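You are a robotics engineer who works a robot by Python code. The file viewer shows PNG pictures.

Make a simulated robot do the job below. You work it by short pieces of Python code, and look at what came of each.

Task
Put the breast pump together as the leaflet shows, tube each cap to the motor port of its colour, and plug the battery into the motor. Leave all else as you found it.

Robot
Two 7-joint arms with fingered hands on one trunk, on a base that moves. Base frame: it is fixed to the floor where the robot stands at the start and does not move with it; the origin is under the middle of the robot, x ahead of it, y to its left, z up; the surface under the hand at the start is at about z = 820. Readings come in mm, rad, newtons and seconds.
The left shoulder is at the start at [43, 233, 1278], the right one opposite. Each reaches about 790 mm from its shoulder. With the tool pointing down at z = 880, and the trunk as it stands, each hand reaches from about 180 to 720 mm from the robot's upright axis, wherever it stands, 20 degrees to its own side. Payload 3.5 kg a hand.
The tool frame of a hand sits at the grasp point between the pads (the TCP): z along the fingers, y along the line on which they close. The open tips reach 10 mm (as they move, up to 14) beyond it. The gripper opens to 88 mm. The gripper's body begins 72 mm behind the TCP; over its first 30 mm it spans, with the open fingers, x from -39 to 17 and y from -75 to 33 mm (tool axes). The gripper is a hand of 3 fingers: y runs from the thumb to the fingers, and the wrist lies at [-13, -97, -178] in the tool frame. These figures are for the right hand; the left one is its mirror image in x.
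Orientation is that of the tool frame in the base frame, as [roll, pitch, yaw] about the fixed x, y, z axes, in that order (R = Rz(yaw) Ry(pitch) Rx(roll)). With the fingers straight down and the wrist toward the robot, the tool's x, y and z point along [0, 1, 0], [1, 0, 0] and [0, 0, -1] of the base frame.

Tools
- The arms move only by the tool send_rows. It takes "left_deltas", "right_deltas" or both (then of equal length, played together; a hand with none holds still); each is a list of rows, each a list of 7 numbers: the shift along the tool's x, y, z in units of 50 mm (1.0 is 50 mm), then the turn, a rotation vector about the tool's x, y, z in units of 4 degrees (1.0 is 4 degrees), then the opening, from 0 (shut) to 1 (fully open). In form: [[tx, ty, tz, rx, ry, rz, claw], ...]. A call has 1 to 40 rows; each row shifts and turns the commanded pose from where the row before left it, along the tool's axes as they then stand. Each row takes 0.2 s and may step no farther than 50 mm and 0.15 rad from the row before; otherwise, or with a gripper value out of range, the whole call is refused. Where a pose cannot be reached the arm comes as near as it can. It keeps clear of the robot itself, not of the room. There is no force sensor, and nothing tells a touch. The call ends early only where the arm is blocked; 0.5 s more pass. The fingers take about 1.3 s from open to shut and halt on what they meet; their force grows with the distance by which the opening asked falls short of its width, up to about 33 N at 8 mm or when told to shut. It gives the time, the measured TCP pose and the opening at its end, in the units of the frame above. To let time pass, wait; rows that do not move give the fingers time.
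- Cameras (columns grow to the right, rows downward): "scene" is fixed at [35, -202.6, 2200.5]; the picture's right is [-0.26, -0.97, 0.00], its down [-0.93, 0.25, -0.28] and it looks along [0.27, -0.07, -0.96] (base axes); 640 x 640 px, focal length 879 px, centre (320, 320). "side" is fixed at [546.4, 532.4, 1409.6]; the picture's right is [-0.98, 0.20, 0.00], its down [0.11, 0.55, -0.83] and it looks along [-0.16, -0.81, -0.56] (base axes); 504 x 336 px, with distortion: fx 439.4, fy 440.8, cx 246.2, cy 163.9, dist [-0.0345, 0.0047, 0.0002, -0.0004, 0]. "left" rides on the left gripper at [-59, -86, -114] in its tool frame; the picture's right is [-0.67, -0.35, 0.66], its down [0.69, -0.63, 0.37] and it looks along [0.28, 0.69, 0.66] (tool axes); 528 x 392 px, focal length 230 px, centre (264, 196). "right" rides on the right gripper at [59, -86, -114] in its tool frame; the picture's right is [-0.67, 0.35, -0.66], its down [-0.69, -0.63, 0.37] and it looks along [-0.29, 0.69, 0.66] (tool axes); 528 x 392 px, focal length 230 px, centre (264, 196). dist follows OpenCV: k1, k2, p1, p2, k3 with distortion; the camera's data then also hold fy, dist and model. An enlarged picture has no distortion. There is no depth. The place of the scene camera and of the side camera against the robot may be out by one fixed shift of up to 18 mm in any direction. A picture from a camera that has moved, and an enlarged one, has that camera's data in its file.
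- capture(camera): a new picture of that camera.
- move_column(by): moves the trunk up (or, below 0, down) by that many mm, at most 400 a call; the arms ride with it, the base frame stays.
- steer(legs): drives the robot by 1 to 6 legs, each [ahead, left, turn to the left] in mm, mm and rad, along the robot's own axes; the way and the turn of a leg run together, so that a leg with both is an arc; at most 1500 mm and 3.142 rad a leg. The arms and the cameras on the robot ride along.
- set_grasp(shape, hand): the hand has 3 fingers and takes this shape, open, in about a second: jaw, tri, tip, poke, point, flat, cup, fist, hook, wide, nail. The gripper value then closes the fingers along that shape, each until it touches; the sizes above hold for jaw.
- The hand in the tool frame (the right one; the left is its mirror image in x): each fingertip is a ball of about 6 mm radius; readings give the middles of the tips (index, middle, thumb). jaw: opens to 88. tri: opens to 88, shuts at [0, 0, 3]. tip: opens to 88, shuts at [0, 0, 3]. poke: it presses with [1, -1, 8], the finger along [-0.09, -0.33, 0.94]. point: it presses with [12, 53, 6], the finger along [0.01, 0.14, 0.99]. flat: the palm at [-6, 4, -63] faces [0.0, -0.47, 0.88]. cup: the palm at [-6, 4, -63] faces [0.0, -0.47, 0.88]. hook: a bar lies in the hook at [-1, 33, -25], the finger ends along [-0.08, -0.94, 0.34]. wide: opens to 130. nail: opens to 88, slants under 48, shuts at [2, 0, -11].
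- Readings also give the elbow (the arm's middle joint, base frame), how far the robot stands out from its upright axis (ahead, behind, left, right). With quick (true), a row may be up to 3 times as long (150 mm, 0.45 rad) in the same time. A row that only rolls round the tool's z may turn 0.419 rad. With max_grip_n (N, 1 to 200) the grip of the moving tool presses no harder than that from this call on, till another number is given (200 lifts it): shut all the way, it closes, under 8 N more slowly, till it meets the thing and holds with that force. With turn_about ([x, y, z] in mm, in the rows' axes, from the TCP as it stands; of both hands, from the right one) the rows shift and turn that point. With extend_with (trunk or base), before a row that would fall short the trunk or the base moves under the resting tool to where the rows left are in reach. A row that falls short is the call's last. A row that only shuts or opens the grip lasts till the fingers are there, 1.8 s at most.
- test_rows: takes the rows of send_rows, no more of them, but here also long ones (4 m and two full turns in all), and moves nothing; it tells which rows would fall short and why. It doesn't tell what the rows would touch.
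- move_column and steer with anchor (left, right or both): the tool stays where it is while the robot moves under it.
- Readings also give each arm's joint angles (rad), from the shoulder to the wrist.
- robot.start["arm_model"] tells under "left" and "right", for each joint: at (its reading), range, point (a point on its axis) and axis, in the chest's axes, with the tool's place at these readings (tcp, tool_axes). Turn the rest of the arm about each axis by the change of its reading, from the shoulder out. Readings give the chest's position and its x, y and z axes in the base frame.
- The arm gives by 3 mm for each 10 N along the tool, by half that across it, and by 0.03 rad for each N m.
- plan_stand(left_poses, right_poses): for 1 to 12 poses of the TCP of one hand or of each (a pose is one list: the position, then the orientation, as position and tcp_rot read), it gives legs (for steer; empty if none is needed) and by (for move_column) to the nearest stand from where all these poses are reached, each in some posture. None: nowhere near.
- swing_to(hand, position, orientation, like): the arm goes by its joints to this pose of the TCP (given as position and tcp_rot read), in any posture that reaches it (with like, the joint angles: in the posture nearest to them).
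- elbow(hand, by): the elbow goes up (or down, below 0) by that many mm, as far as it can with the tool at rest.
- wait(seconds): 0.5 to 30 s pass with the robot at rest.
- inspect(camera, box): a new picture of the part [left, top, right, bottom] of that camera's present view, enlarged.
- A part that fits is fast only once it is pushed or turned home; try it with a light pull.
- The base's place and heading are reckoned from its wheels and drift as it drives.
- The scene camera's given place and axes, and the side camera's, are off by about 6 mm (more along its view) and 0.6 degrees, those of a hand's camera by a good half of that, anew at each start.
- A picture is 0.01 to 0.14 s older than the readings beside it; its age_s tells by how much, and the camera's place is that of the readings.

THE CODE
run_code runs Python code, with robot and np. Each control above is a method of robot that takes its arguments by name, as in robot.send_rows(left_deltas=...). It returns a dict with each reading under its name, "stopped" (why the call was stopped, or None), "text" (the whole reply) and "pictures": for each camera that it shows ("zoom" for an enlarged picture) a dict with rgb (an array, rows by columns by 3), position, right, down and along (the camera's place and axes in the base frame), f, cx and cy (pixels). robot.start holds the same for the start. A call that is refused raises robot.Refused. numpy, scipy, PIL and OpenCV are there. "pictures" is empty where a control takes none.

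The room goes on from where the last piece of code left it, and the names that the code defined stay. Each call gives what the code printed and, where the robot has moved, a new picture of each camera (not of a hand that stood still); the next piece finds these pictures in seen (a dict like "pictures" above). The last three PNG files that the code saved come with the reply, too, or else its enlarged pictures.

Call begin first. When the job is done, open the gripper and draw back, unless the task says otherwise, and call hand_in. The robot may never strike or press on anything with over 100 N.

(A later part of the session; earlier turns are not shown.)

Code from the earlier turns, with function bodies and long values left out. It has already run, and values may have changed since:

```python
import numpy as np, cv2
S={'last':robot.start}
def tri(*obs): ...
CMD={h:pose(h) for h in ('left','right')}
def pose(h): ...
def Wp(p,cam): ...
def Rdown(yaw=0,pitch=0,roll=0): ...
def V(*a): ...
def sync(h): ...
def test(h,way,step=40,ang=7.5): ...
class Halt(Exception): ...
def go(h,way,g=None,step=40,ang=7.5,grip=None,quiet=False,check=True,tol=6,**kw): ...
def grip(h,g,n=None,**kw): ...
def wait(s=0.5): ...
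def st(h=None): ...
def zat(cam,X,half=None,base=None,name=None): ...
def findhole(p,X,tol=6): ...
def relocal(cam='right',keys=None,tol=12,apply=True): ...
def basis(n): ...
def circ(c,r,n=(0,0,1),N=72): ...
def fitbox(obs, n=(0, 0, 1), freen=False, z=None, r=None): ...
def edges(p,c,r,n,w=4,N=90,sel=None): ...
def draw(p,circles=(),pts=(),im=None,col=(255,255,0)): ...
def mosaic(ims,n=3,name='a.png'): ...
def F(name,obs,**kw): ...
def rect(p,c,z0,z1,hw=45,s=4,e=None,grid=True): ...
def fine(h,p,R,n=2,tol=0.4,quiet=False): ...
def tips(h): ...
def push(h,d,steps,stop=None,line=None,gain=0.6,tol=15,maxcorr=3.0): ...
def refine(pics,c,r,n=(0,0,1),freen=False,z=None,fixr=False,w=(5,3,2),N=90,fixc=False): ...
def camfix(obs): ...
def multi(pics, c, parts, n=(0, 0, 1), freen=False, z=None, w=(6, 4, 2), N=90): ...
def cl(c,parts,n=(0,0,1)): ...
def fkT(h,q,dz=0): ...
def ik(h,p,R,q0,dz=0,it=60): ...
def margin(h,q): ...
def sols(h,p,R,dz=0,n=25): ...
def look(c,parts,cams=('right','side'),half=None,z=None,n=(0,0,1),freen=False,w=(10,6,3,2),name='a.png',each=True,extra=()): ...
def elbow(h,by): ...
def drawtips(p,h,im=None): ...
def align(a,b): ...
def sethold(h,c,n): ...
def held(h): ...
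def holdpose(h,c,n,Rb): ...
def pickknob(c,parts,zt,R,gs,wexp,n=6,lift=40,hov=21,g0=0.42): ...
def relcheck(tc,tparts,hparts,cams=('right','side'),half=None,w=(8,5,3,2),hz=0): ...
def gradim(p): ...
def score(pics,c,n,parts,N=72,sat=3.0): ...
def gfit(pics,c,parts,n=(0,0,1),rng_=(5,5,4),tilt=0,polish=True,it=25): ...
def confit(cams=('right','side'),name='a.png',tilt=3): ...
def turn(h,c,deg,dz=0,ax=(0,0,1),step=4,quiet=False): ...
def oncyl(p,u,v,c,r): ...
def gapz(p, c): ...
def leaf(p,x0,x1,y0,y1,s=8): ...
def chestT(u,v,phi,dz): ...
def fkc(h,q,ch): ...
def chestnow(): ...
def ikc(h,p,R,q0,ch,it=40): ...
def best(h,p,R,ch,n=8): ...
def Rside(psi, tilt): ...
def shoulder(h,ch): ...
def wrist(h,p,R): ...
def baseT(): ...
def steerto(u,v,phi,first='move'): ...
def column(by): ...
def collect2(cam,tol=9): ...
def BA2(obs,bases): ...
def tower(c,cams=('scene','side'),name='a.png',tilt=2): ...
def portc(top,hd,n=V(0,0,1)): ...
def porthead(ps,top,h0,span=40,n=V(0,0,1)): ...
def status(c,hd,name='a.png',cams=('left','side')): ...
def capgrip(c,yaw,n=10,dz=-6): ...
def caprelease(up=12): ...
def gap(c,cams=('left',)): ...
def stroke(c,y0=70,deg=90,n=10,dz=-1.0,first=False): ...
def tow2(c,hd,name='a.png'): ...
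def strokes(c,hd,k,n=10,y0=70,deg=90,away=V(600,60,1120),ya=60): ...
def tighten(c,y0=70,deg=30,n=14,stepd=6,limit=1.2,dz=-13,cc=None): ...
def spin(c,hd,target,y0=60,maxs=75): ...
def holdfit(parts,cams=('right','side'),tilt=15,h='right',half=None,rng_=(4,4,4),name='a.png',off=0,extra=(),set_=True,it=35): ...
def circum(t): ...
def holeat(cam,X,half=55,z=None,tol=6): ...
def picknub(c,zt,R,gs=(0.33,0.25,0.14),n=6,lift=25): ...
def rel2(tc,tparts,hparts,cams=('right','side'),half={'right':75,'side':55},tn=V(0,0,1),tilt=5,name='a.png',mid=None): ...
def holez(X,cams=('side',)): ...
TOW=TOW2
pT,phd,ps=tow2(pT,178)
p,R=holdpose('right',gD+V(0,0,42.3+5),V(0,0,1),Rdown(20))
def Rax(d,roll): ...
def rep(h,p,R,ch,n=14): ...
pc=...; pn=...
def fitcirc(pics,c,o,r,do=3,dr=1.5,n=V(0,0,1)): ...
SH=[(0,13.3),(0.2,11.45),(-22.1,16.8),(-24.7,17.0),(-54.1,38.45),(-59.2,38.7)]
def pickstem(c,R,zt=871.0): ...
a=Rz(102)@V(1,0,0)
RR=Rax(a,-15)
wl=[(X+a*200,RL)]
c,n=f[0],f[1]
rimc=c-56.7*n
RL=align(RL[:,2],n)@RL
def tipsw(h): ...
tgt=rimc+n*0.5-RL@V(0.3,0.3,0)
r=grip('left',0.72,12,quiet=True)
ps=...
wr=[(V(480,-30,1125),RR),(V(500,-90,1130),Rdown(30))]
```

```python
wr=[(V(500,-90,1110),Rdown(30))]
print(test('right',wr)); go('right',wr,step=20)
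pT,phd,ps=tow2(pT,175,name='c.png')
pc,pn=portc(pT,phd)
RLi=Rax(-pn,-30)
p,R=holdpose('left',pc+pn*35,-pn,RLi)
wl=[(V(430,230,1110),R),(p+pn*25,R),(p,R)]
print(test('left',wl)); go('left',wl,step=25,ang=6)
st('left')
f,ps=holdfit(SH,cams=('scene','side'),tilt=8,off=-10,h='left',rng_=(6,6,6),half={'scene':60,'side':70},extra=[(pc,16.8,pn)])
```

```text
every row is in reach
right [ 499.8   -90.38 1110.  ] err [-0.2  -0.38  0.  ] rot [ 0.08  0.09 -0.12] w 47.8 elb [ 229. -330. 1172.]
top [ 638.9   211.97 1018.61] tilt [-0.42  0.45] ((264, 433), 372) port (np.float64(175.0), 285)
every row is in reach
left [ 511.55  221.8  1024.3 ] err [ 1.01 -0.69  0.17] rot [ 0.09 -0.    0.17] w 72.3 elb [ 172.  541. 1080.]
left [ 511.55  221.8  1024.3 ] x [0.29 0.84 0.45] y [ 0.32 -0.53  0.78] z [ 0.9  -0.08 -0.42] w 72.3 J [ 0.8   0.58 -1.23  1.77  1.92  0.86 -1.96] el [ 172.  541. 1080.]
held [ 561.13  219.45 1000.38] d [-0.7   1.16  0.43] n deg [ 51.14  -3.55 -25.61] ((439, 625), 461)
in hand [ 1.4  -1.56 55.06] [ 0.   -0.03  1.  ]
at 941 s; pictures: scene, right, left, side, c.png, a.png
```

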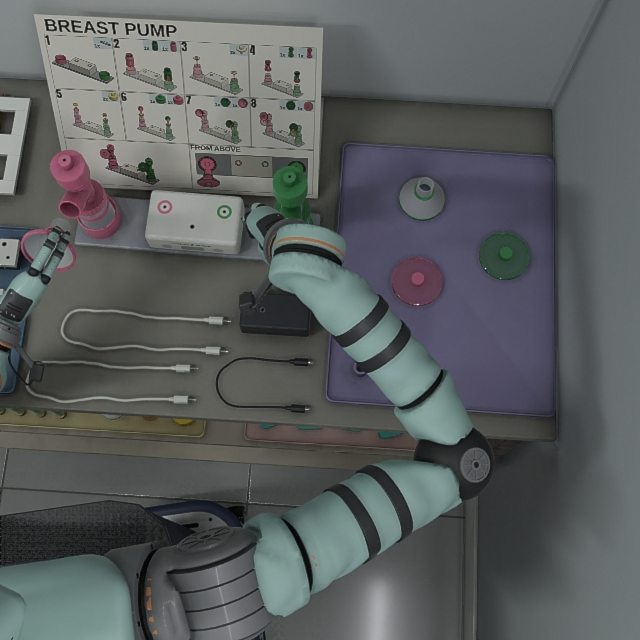

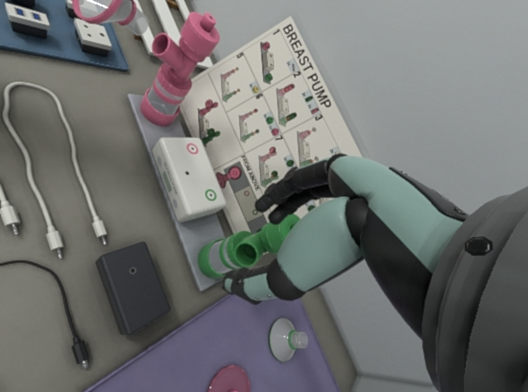

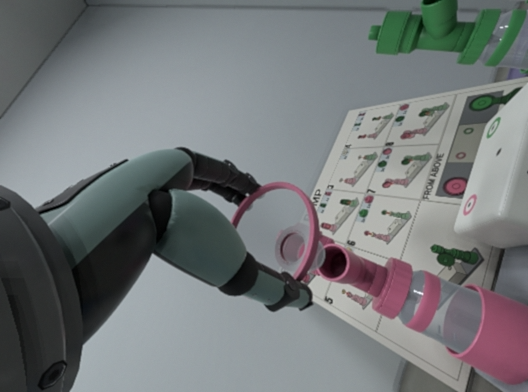

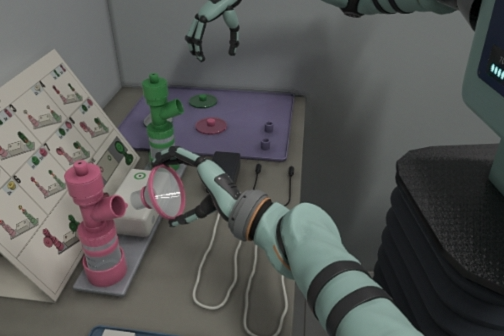

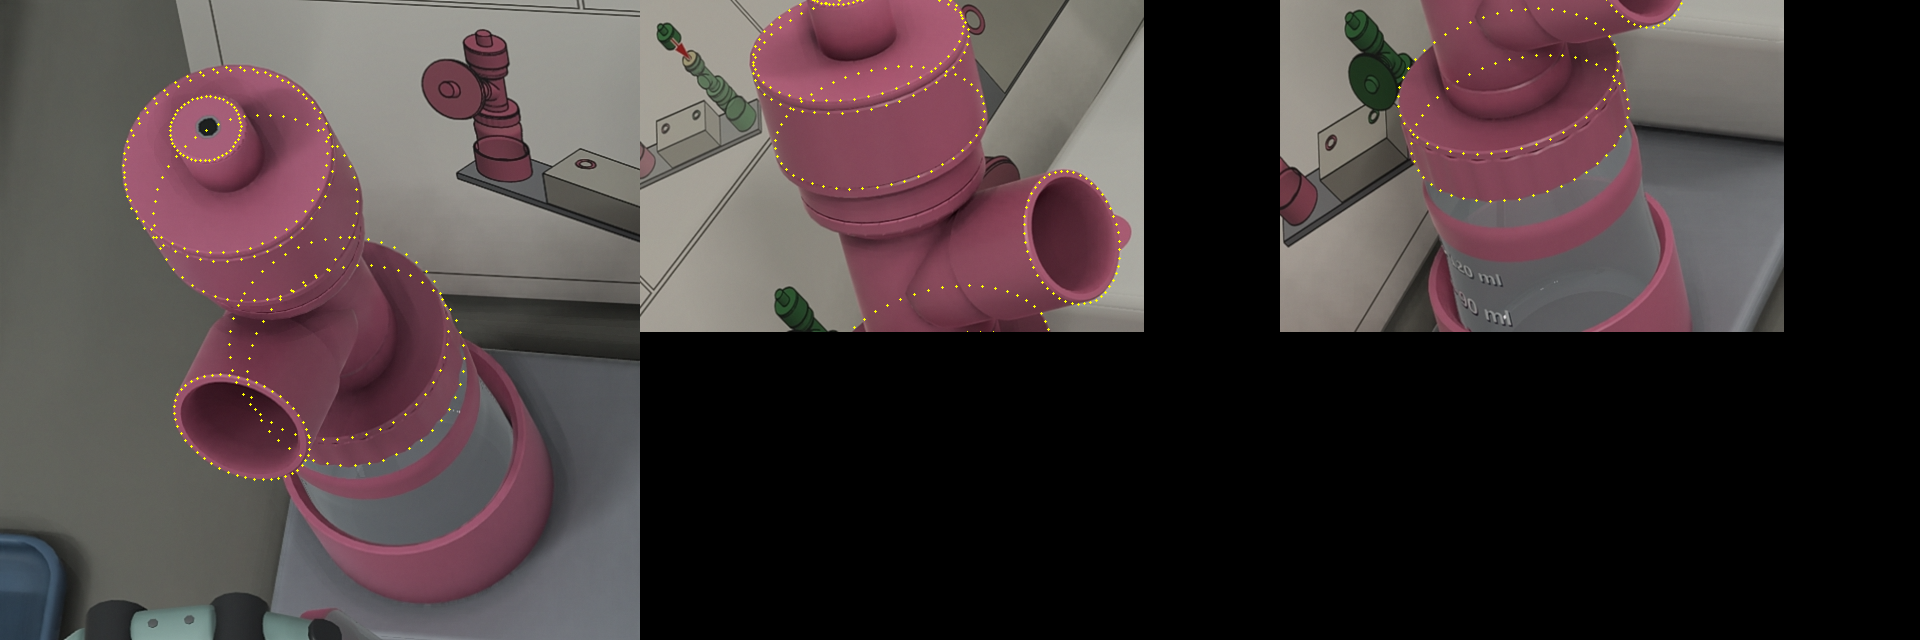

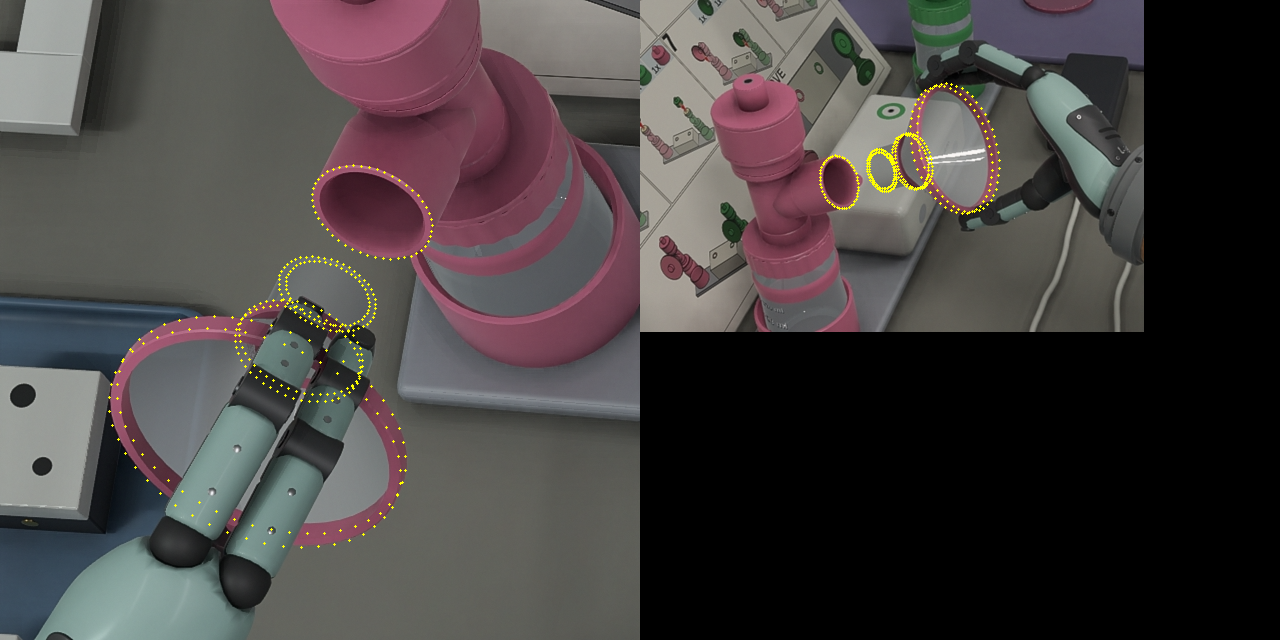

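```python
PORT=[(0,16.7),(0,14.4)]
def portfit(pc,pn,cams=('scene','side')):
    ps=[zat(k,pc,{'scene':25,'side':25}.get(k,35)) for k in cams]
    f=gfit(ps,pc,PORT,n=pn,rng_=(3,3,3),it=20); print('port',f[0],'d',f[0]-pc,f[2]); return f[0],ps
pc2,ps=portfit(pc,pn)
print([fitcirc(ps,pc2,0,r,do=0.3,dr=1,n=pn) for r in (16.7,14.4)])
def relax(c,n,pc,pn):
    d=c-pc; ax=d@pn; lat=d-ax*pn; l=np.cross(V(0,0,1),-pn); l/=np.linalg.norm(l); up=np.cross(-pn,l)
    print('  axial %.1f  left %.1f up %.1f | angle left %.1f up %.1f'%(ax,lat@l,lat@up,np.degrees(n@l),np.degrees(n@up))); return ax,lat
def servo(h,pc,pn,dist,Rb,parts,cams=('scene','side'),half={'scene':50,'side':55},off=-20,sgn=-1,n_=1,tilt=3):
    for i in range(n_):
        p,R=holdpose(h,pc+pn*dist,sgn*pn,Rb); fine(h,p,R,n=1,quiet=True)
        f,ps=holdfit(parts,cams=cams,tilt=tilt,off=off,h=h,rng_=(3,3,3),half=half,extra=[(pc,16.8,pn)])
        ax,lat=relax(f[0],-sgn*f[1],pc,pn)
        if np.linalg.norm(lat)<0.5: break
    return ax,lat
pc=pc2
servo('left',pc,pn,15,RLi,SH)
ax,lat=servo('left',pc,pn,4,RLi,SH,n_=2)
```

```text
port [592.44 215.94 985.11] d [ 0.16 -0.11  0.39] ((205, 252), 246)
[(np.float64(-0.1), np.float64(16.83), 130), (np.float64(0.3), np.float64(14.82), 128)]
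held [578.12 217.44 991.78] d [ 1.08 -0.19  0.6 ] n deg [ 51.5  -4.6 -24.7] ((404, 613), 439)
in hand [ 1.83 -0.66 55.81] [ 0.   -0.03  1.  ]
  axial 15.9  left 0.2 up -0.2 | angle left -0.1 up -0.0
held [589.53 215.64 988.04] d [ 0.07 -0.09  0.01] n deg [ 51.7   -4.59 -24.28] ((379, 595), 462)
in hand [ 1.79 -0.58 55.88] [ 0.01 -0.02  1.  ]
  axial 3.8  left -0.6 up 1.4 | angle left -0.1 up 0.4
held [589.44 216.18 986.43] d [-0.11  0.33  0.29] n deg [ 51.73  -4.42 -24.24] ((404, 588), 465)
in hand [ 2.17 -0.57 55.63] [ 0.01 -0.02  1.  ]
  axial 3.3  left -0.0 up -0.1 | angle left 0.1 up 0.5
at 943 s; pictures: scene, left, side, a.png
```

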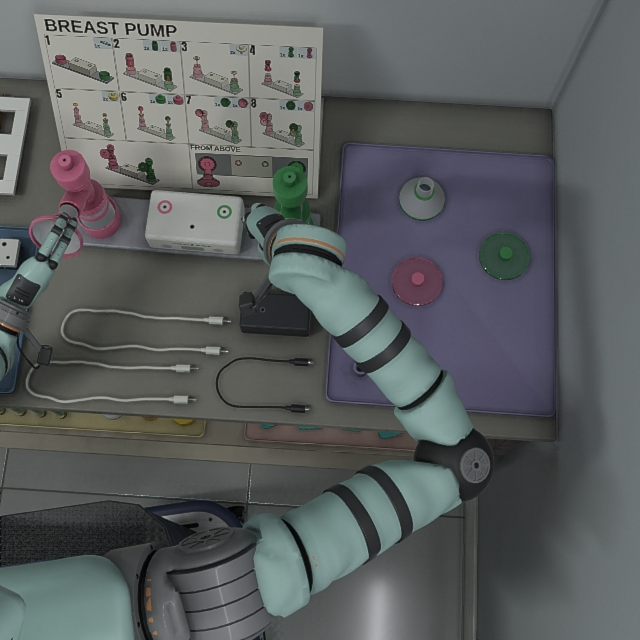

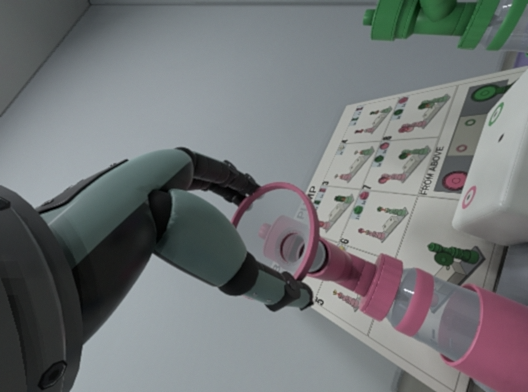

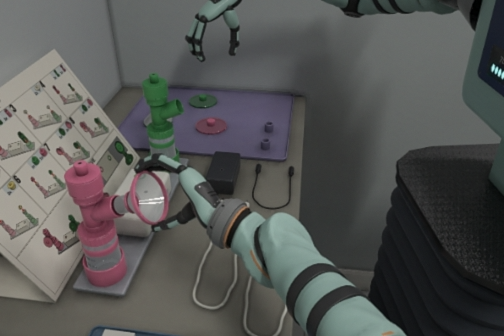

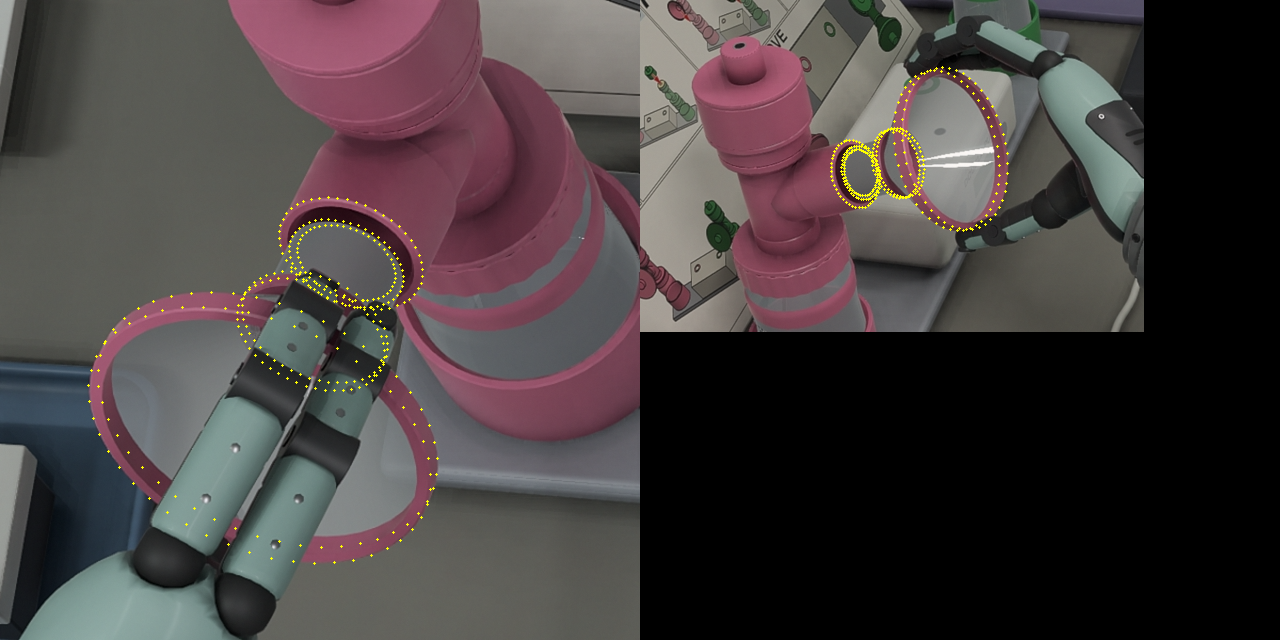

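```python
def hole3(X,cams=('scene','side'),tol=10):
    obs=[]
    for k in cams:
        p=zat(k,X,25); h=findhole(p,X,tol)
        if h is not None: obs.append((p,h[0],h[1]))
    if len(obs)<2: return None
    r=tri(*obs); return r[0] if isinstance(r,tuple) else r
h0=hole3(pT+V(0,0,35.2)); print('hole',h0)
line=pose('left')[0]
for k in range(4):
    push('left',-pn,[3.5],line=line,gain=0.5)
    hh=hole3(h0); print('   tower top moved',None if hh is None else hh-h0)
    if hh is None or np.linalg.norm(hh-h0)>3.5: break
f,ps=holdfit(SH[2:],cams=('scene','side'),tilt=3,off=-20,h='left',rng_=(3,3,3),half={'scene':50,'side':55},set_=False); relax(f[0],f[1],pc,pn)
```

```text
hole [ 639.21  211.81 1053.74]
meas [ 541.83  220.97 1008.1 ] lag 0.4 side [0.52 1.94 0.74] rot [-0.07 -0.03 -0.08] w 72.3 tipz [3.4 2.5 3.2]
   tower top moved [-0. -0. -0.]
meas [ 543.22  217.01 1004.2 ] lag 0.6 side [-1.   -1.77 -1.76] rot [-0.14 -0.06 -0.28] w 72.3 tipz [3.4 2.5 3.2]
   tower top moved [-0.57 -0.15  0.05]
meas [ 548.8   220.13 1004.3 ] lag -0.6 side [0.33 1.73 0.37] rot [-0.07 -0.03 -0.14] w 72.3 tipz [3.4 2.5 3.1]
   tower top moved [0.   0.18 0.05]
meas [ 550.35  218.13 1003.2 ] lag 0.9 side [ 0.06 -0.11  0.14] rot [-0.09 -0.08 -0.05] w 72.3 tipz [3.4 2.5 3.1]
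   tower top moved [-0.02 -0.09  0.03]
held [601.67 214.86 981.42] d [ 0.36 -0.1   0.41] n deg [ 52.15  -3.64 -23.46] ((286, 366), 295)
  axial -10.0  left -0.3 up 0.7 | angle left 0.9 up 1.3
at 946 s; pictures: scene, left, side, a.png
```

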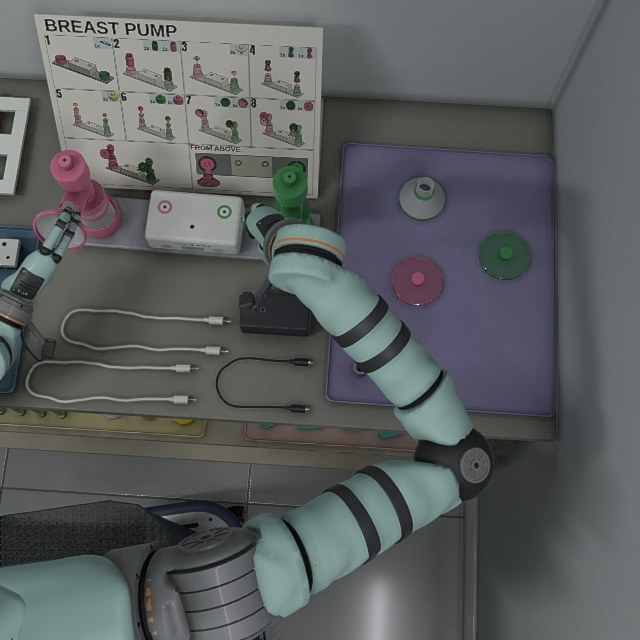

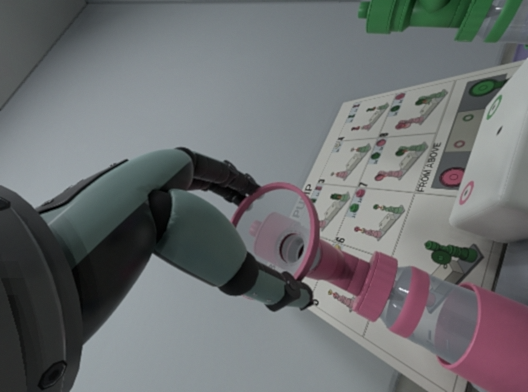

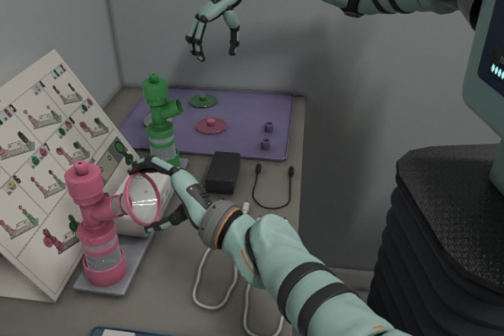

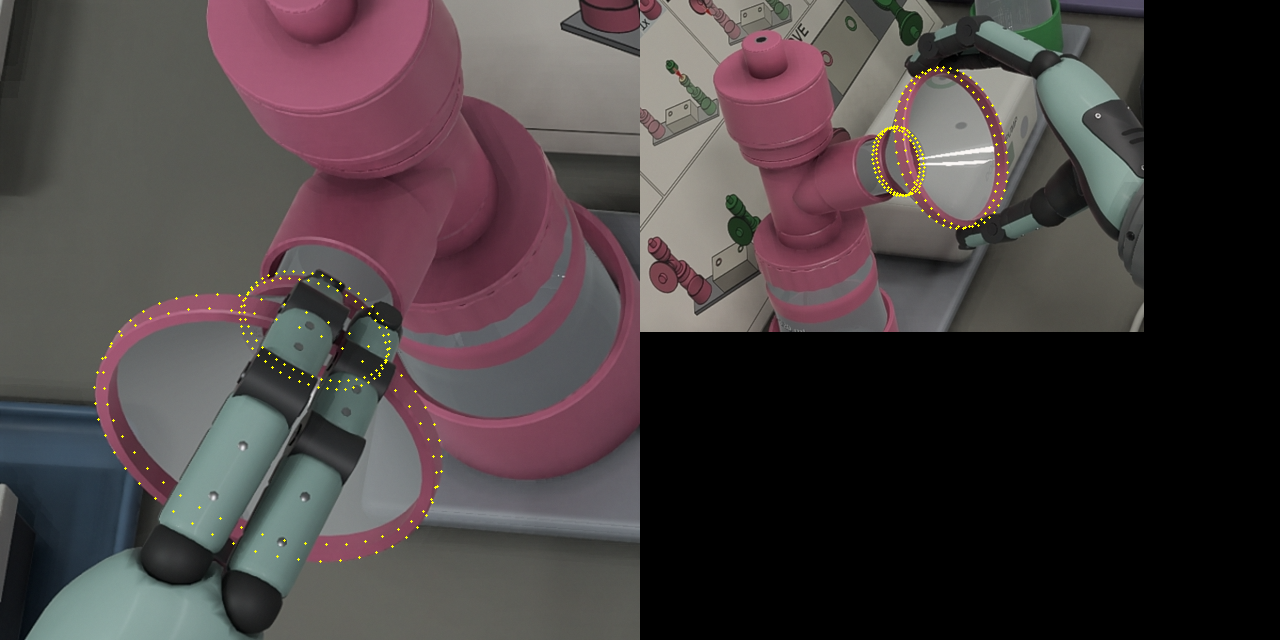

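```python
def steady(h,hole,R,via=(),n=12):
    t=V(hole[0],hole[1],hole[2]-5.6)-R@V(0,1.2,0)
    way=list(via)+[(t+V(0,0,60),R),(t+V(0,0,28),R)]
    print(test(h,way)); go(h,way,step=25,g=0.42); fine(h,t+V(0,0,25),R,n=1)
    x,p,hp=holeat(h,hole,50); print('hand sees hole',None if x is None else x-hole)
    if x is not None: t[:2]+=0.5*(x-hole)[:2]
    go(h,(t+V(0,0,9),R),step=8,quiet=True); fine(h,t,R,n=1)
    for g in (0.3,0.23,0.14): r=grip(h,g,6,quiet=True)
    r=grip(h,0.05,n,quiet=True); print(r[h+'_width'],tips(h).tolist())
steady('right',h0,Rdown(45),via=[(V(580,60,1130),Rdown(40))])
ps=[zat('side',pc,65),zat('right',pc,80),zat('left',pc,80)]
f=gfit(ps[:1],pT,TOW[1:],rng_=(4,1,1),tilt=3); print(f)
mosaic([draw(q,[]) for q in ps],3,'a.png')
```

```text
every row is in reach
right [ 637.65  210.92 1077.5 ] err [-0.71 -0.05  1.36] rot [-0.02 -0.15 -0.17] w 37.6 elb [ 376.  -59. 1178.]
fine right [ 639.53  210.41 1073.4 ] err [ 1.17 -0.56  0.26] rot [ 0.11 -0.19  0.23] elb [ 374.  -54. 1180.]
hand sees hole [ 0.59 -0.03  0.  ]
fine right [ 639.4   210.16 1049.  ] err [ 0.75 -0.79  0.86] rot [0.01 0.63 0.29] elb [ 373.  -59. 1169.]
13.7 [[6.8, 13.3, 2.8], [-7.3, 11.2, 3.5], [0.1, -10.8, 2.4]]
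(array([ 639.91,  213.08, 1019.42]), array([0.  , 0.01, 1.  ]), ((168, 247), 168))
at 956 s; pictures: scene, right, side, a.png
```

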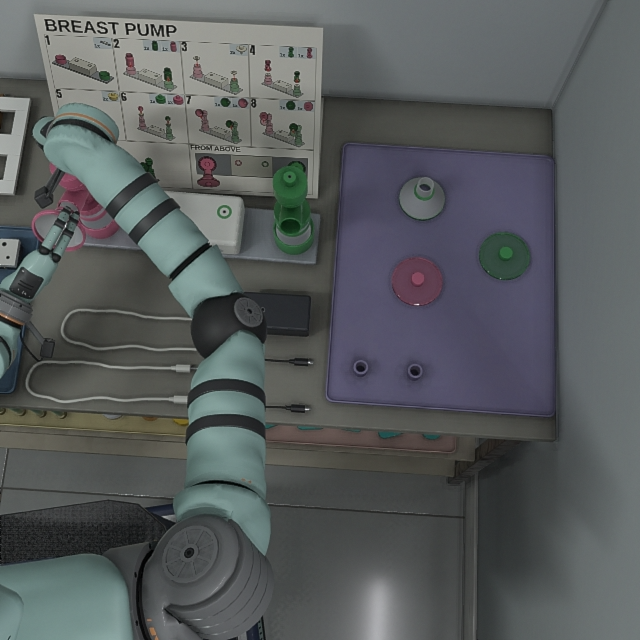

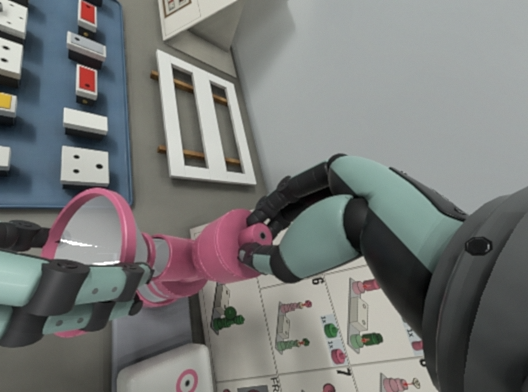

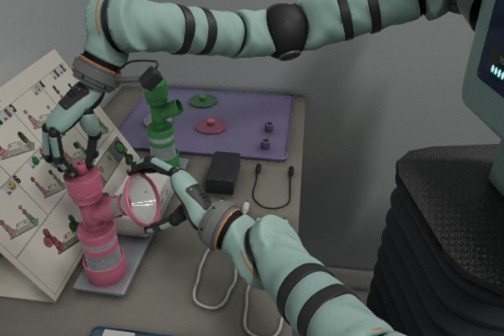

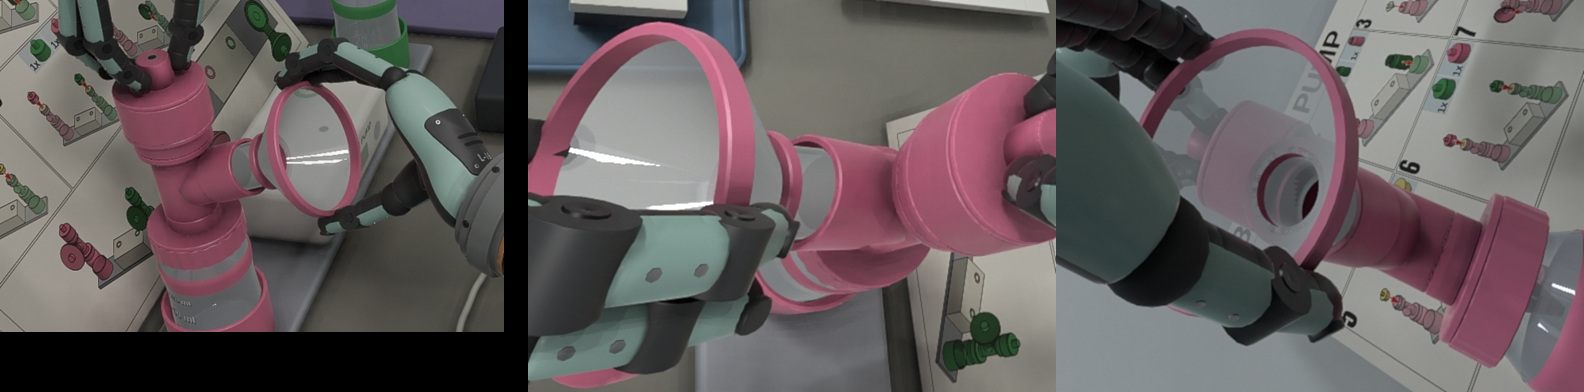

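```python
r=grip('left',0.68,16,quiet=True); print(r['left_width'])
pr0=pose('right')[0]
def shots(X,name='a.png'):
    ps=[zat('side',X,45),zat('right',X,60),zat('left',X,80)]; mosaic([draw(q,[]) for q in ps],3,name); return ps
push('left',-pn,[3,3,3,2,2,2,2],stop=3.0,line=line,gain=0.3)
print('right moved',pose('right')[0]-pr0)
ps=shots(pc)
```

```text
71.2
meas [ 554.52  218.32 1002.  ] lag -0.4 side [0.41 0.41 0.77] rot [0.07 0.03 0.08] w 70.9 tipz [3.9 4.  2.8]
meas [ 556.74  215.61 1000.7 ] lag -0.1 side [ 0.14 -2.09  0.67] rot [-0.16  0.06 -0.23] w 70.6 tipz [3.9 4.  2.8]
meas [559.5  217.11 998.7 ] lag -0.4 side [-0.   -0.33  0.06] rot [-0.02 -0.05 -0.03] w 70.6 tipz [3.9 4.  2.8]
meas [561.18 216.85 996.5 ] lag -0.8 side [-0.55 -0.4  -1.08] rot [-0.16 -0.11 -0.02] w 70.6 tipz [3.9 4.  2.8]
meas [562.43 217.82 996.3 ] lag 0.0 side [-0.32  0.66 -0.79] rot [-0.16 -0.11 -0.02] w 70.6 tipz [3.9 4.  2.8]
meas [564.53 216.96 997.3 ] lag 0.5 side [ 0.41 -0.07  0.87] rot [-0.05  0.02 -0.17] w 70.6 tipz [2.4 4.  2.8]
meas [564.91 217.09 997.1 ] lag 2.1 side [0.41 0.09 0.85] rot [-0.1  -0.13 -0.13] w 70.5 tipz [2.4 4.4 2.8]
right moved [ 0.22 -0.03  0.1 ]
at 962 s; pictures: scene, left, side, a.png
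```

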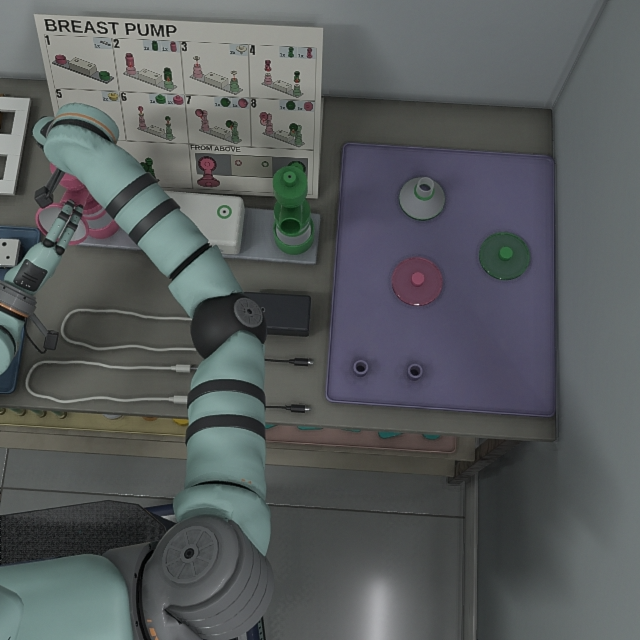

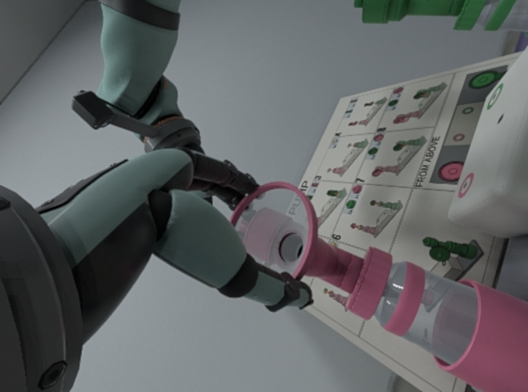

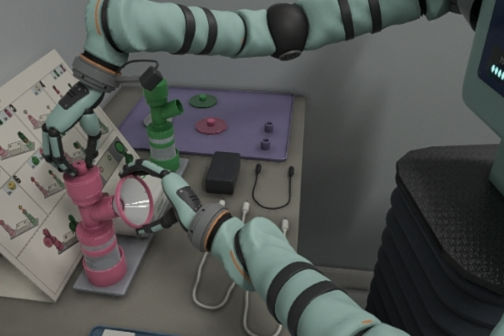

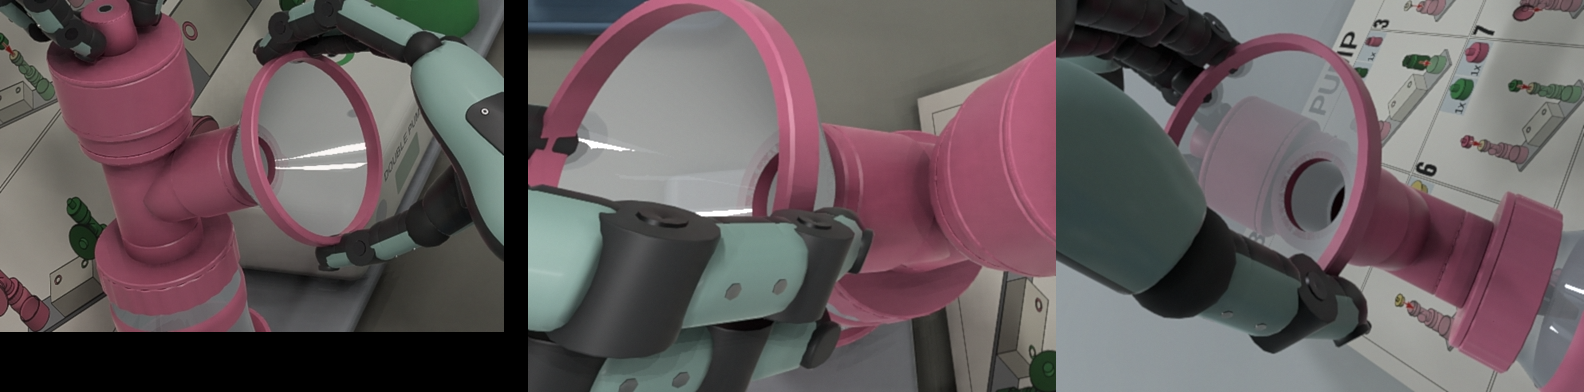

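```python
push('left',-pn,[1.5,1.5,1.5],stop=4.0,line=line,gain=0.2)
print('right moved',pose('right')[0]-pr0)
A=[zat('side',pc,45),zat('right',pc,60)]
pl=pose('left')[0]; lag=(CMD['left'][0]-pl)@(-pn)
go('left',(CMD['left'][0]+pn*(lag+2),None),step=2,check=False,tol=15)
push('left',pn,[2,2,2],stop=2.0)
B=[zat('side',pc,45),zat('right',pc,60)]
print('right moved',pose('right')[0]-pr0,'left moved',(pose('left')[0]-pl)@pn)
mosaic([draw(q,[]) for q in A+B],2,'a.png')
```

```text
meas [565.3  216.59 996.2 ] lag 2.8 side [ 0.1  -0.35  0.28] rot [-0.1  -0.13 -0.13] w 70.1 tipz [2.4 4.8 2.8]
meas [565.61 216.6  996.1 ] lag 4.0 side [ 0.13 -0.32  0.32] rot [-0.16 -0.11 -0.19] w 70.0 tipz [2.4 4.8 3.1]
meas [566.77 215.73 996.7 ] lag 4.6 side [ 0.52 -1.12  1.29] rot [-0.16 -0.11 -0.19] w 69.7 tipz [2.4 3.8 3.1]
right moved [ 0.13 -0.06  1.2 ]
left [564.37 217.43 998.  ] err [-0.08  0.77  1.68] rot [-0.02 -0.05 -0.14] w 69.9 elb [ 189.  504. 1077.]
meas [563.1  217.73 998.5 ] lag -0.2 side [0.66 0.89 1.22] rot [-0.07  0.13 -0.24] w 70.2 tipz [2.4 3.7 2.9]
meas [562.36 218.32 999.  ] lag 0.8 side [0.75 1.41 1.32] rot [-0.06  0.18 -0.15] w 70.3 tipz [2.4 3.5 2.9]
meas [561.37 219.03 998.3 ] lag 2.2 side [0.34 2.07 0.34] rot [-0.    0.16  0.02] w 70.4 tipz [3.5 3.5 2.9]
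right moved [-2.33  1.51  1.2 ] left moved 5.80041441157805
at 966 s; pictures: scene, side, a.png
```

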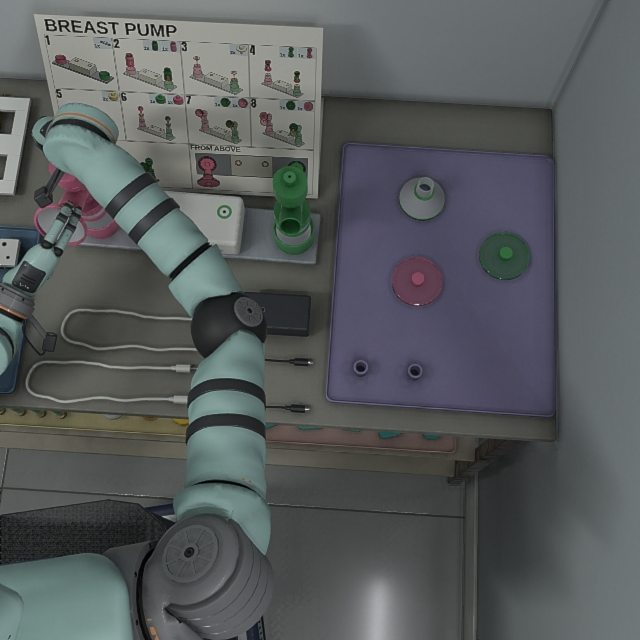

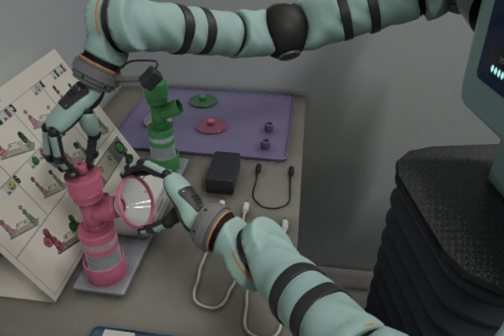

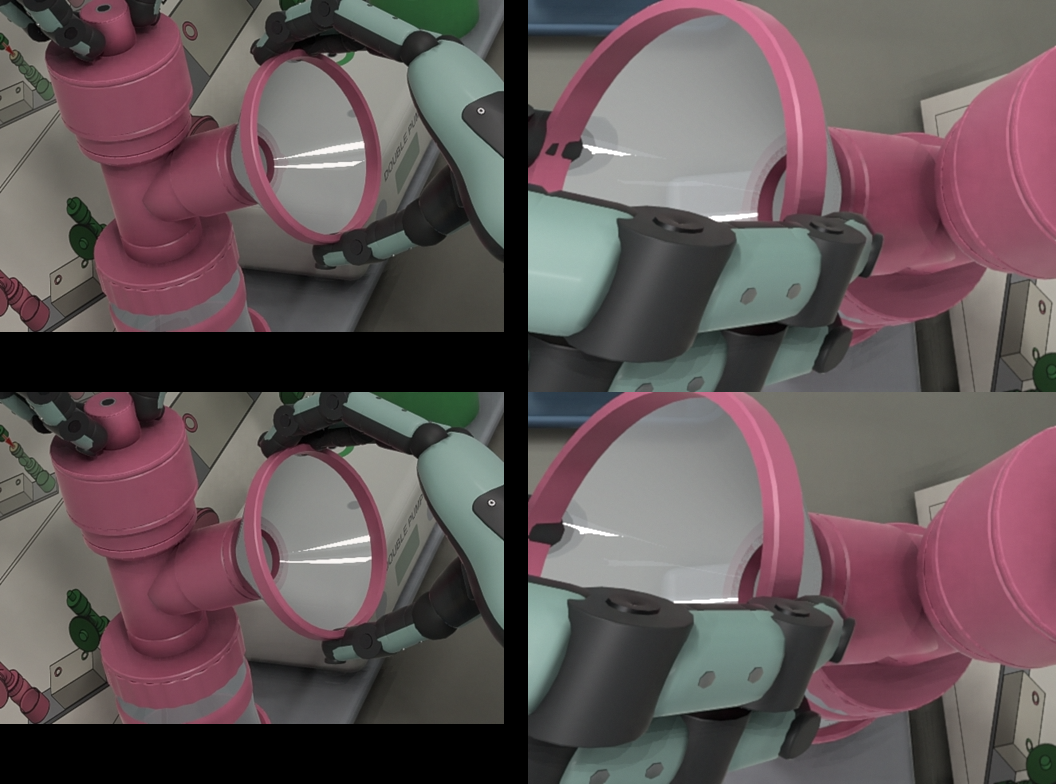

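```python
go('left',(CMD['left'][0]-pn*5,None),step=2,check=False,tol=15)
print('right moved',pose('right')[0]-pr0)
grip('left',0.85,quiet=True); grip('left',1.0)
go('left',[(CMD['left'][0]+pn*25,None,6),(CMD['left'][0]+pn*90,None,20)])
grip('right',0.25,quiet=True); grip('right',0.45)
go('right',(CMD['right'][0]+V(0,0,45),None),step=10)
go('right',[(V(580,40,1125),Rdown(35)),(V(480,-90,1110),Rdown(25))],step=30)
pT,phd,ps=tow2(pT,175,name='c.png')
pc,pn=portc(pT,phd)
ps=[zat('scene',pc+pn*15,45),zat('side',pc+pn*15,50),zat('left',pc+pn*15,60)]
f=gfit(ps[:2],pc-pn*22,SH[2:],n=-pn,rng_=(3,3,3),tilt=4); print(f); relax(f[0],f[1],pc,pn)
mosaic([draw(q,cl(f[0],SH[2:],f[1])) for q in ps],3,'a.png')
```

```text
left [562.37 217.69 997.2 ] err [-1.17  0.95  0.45] rot [-0.04  0.07 -0.15] w 70.2 elb [ 193.  506. 1073.]
right moved [-0.73 -0.04 -0.2 ]
left [562.66 217.79 996.7 ] err [-0.89  1.05 -0.05] rot [-0.13 -0.01 -0.03] w 80.2 elb [ 191.  503. 1073.]
left [ 482.67  225.87 1035.3 ] err [ 0.05  2.05 -0.2 ] rot [-0.13 -0.01 -0.03] w 80.2 elb [ 154.  553. 1073.]
right [ 638.52  210.27 1048.8 ] err [-0.89  0.11 -0.2 ] rot [-0.08 -0.16 -0.06] w 37.6 elb [ 372.  -56. 1168.]
right [ 637.64  210.07 1094.6 ] err [-1.77 -0.09  0.6 ] rot [-0.08 -0.16 -0.06] w 38.3 elb [ 379.  -57. 1190.]
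right [ 475.5   -88.19 1109.8 ] err [-4.5   1.81 -0.2 ] rot [ 0.06 -0.26  0.07] w 38.2 elb [ 217. -336. 1176.]
top [ 638.69  211.31 1019.04] tilt [-0.38  0.1 ] ((294, 445), 378) port (np.float64(176.0), 104)
(array([612.84, 213.94, 976.05]), array([ 0.91, -0.08, -0.42]), ((313, 404), 314))
  axial -22.7  left 0.8 up 0.8 | angle left -0.7 up 1.0
at 994 s; pictures: scene, right, left, side, c.png, a.png
```

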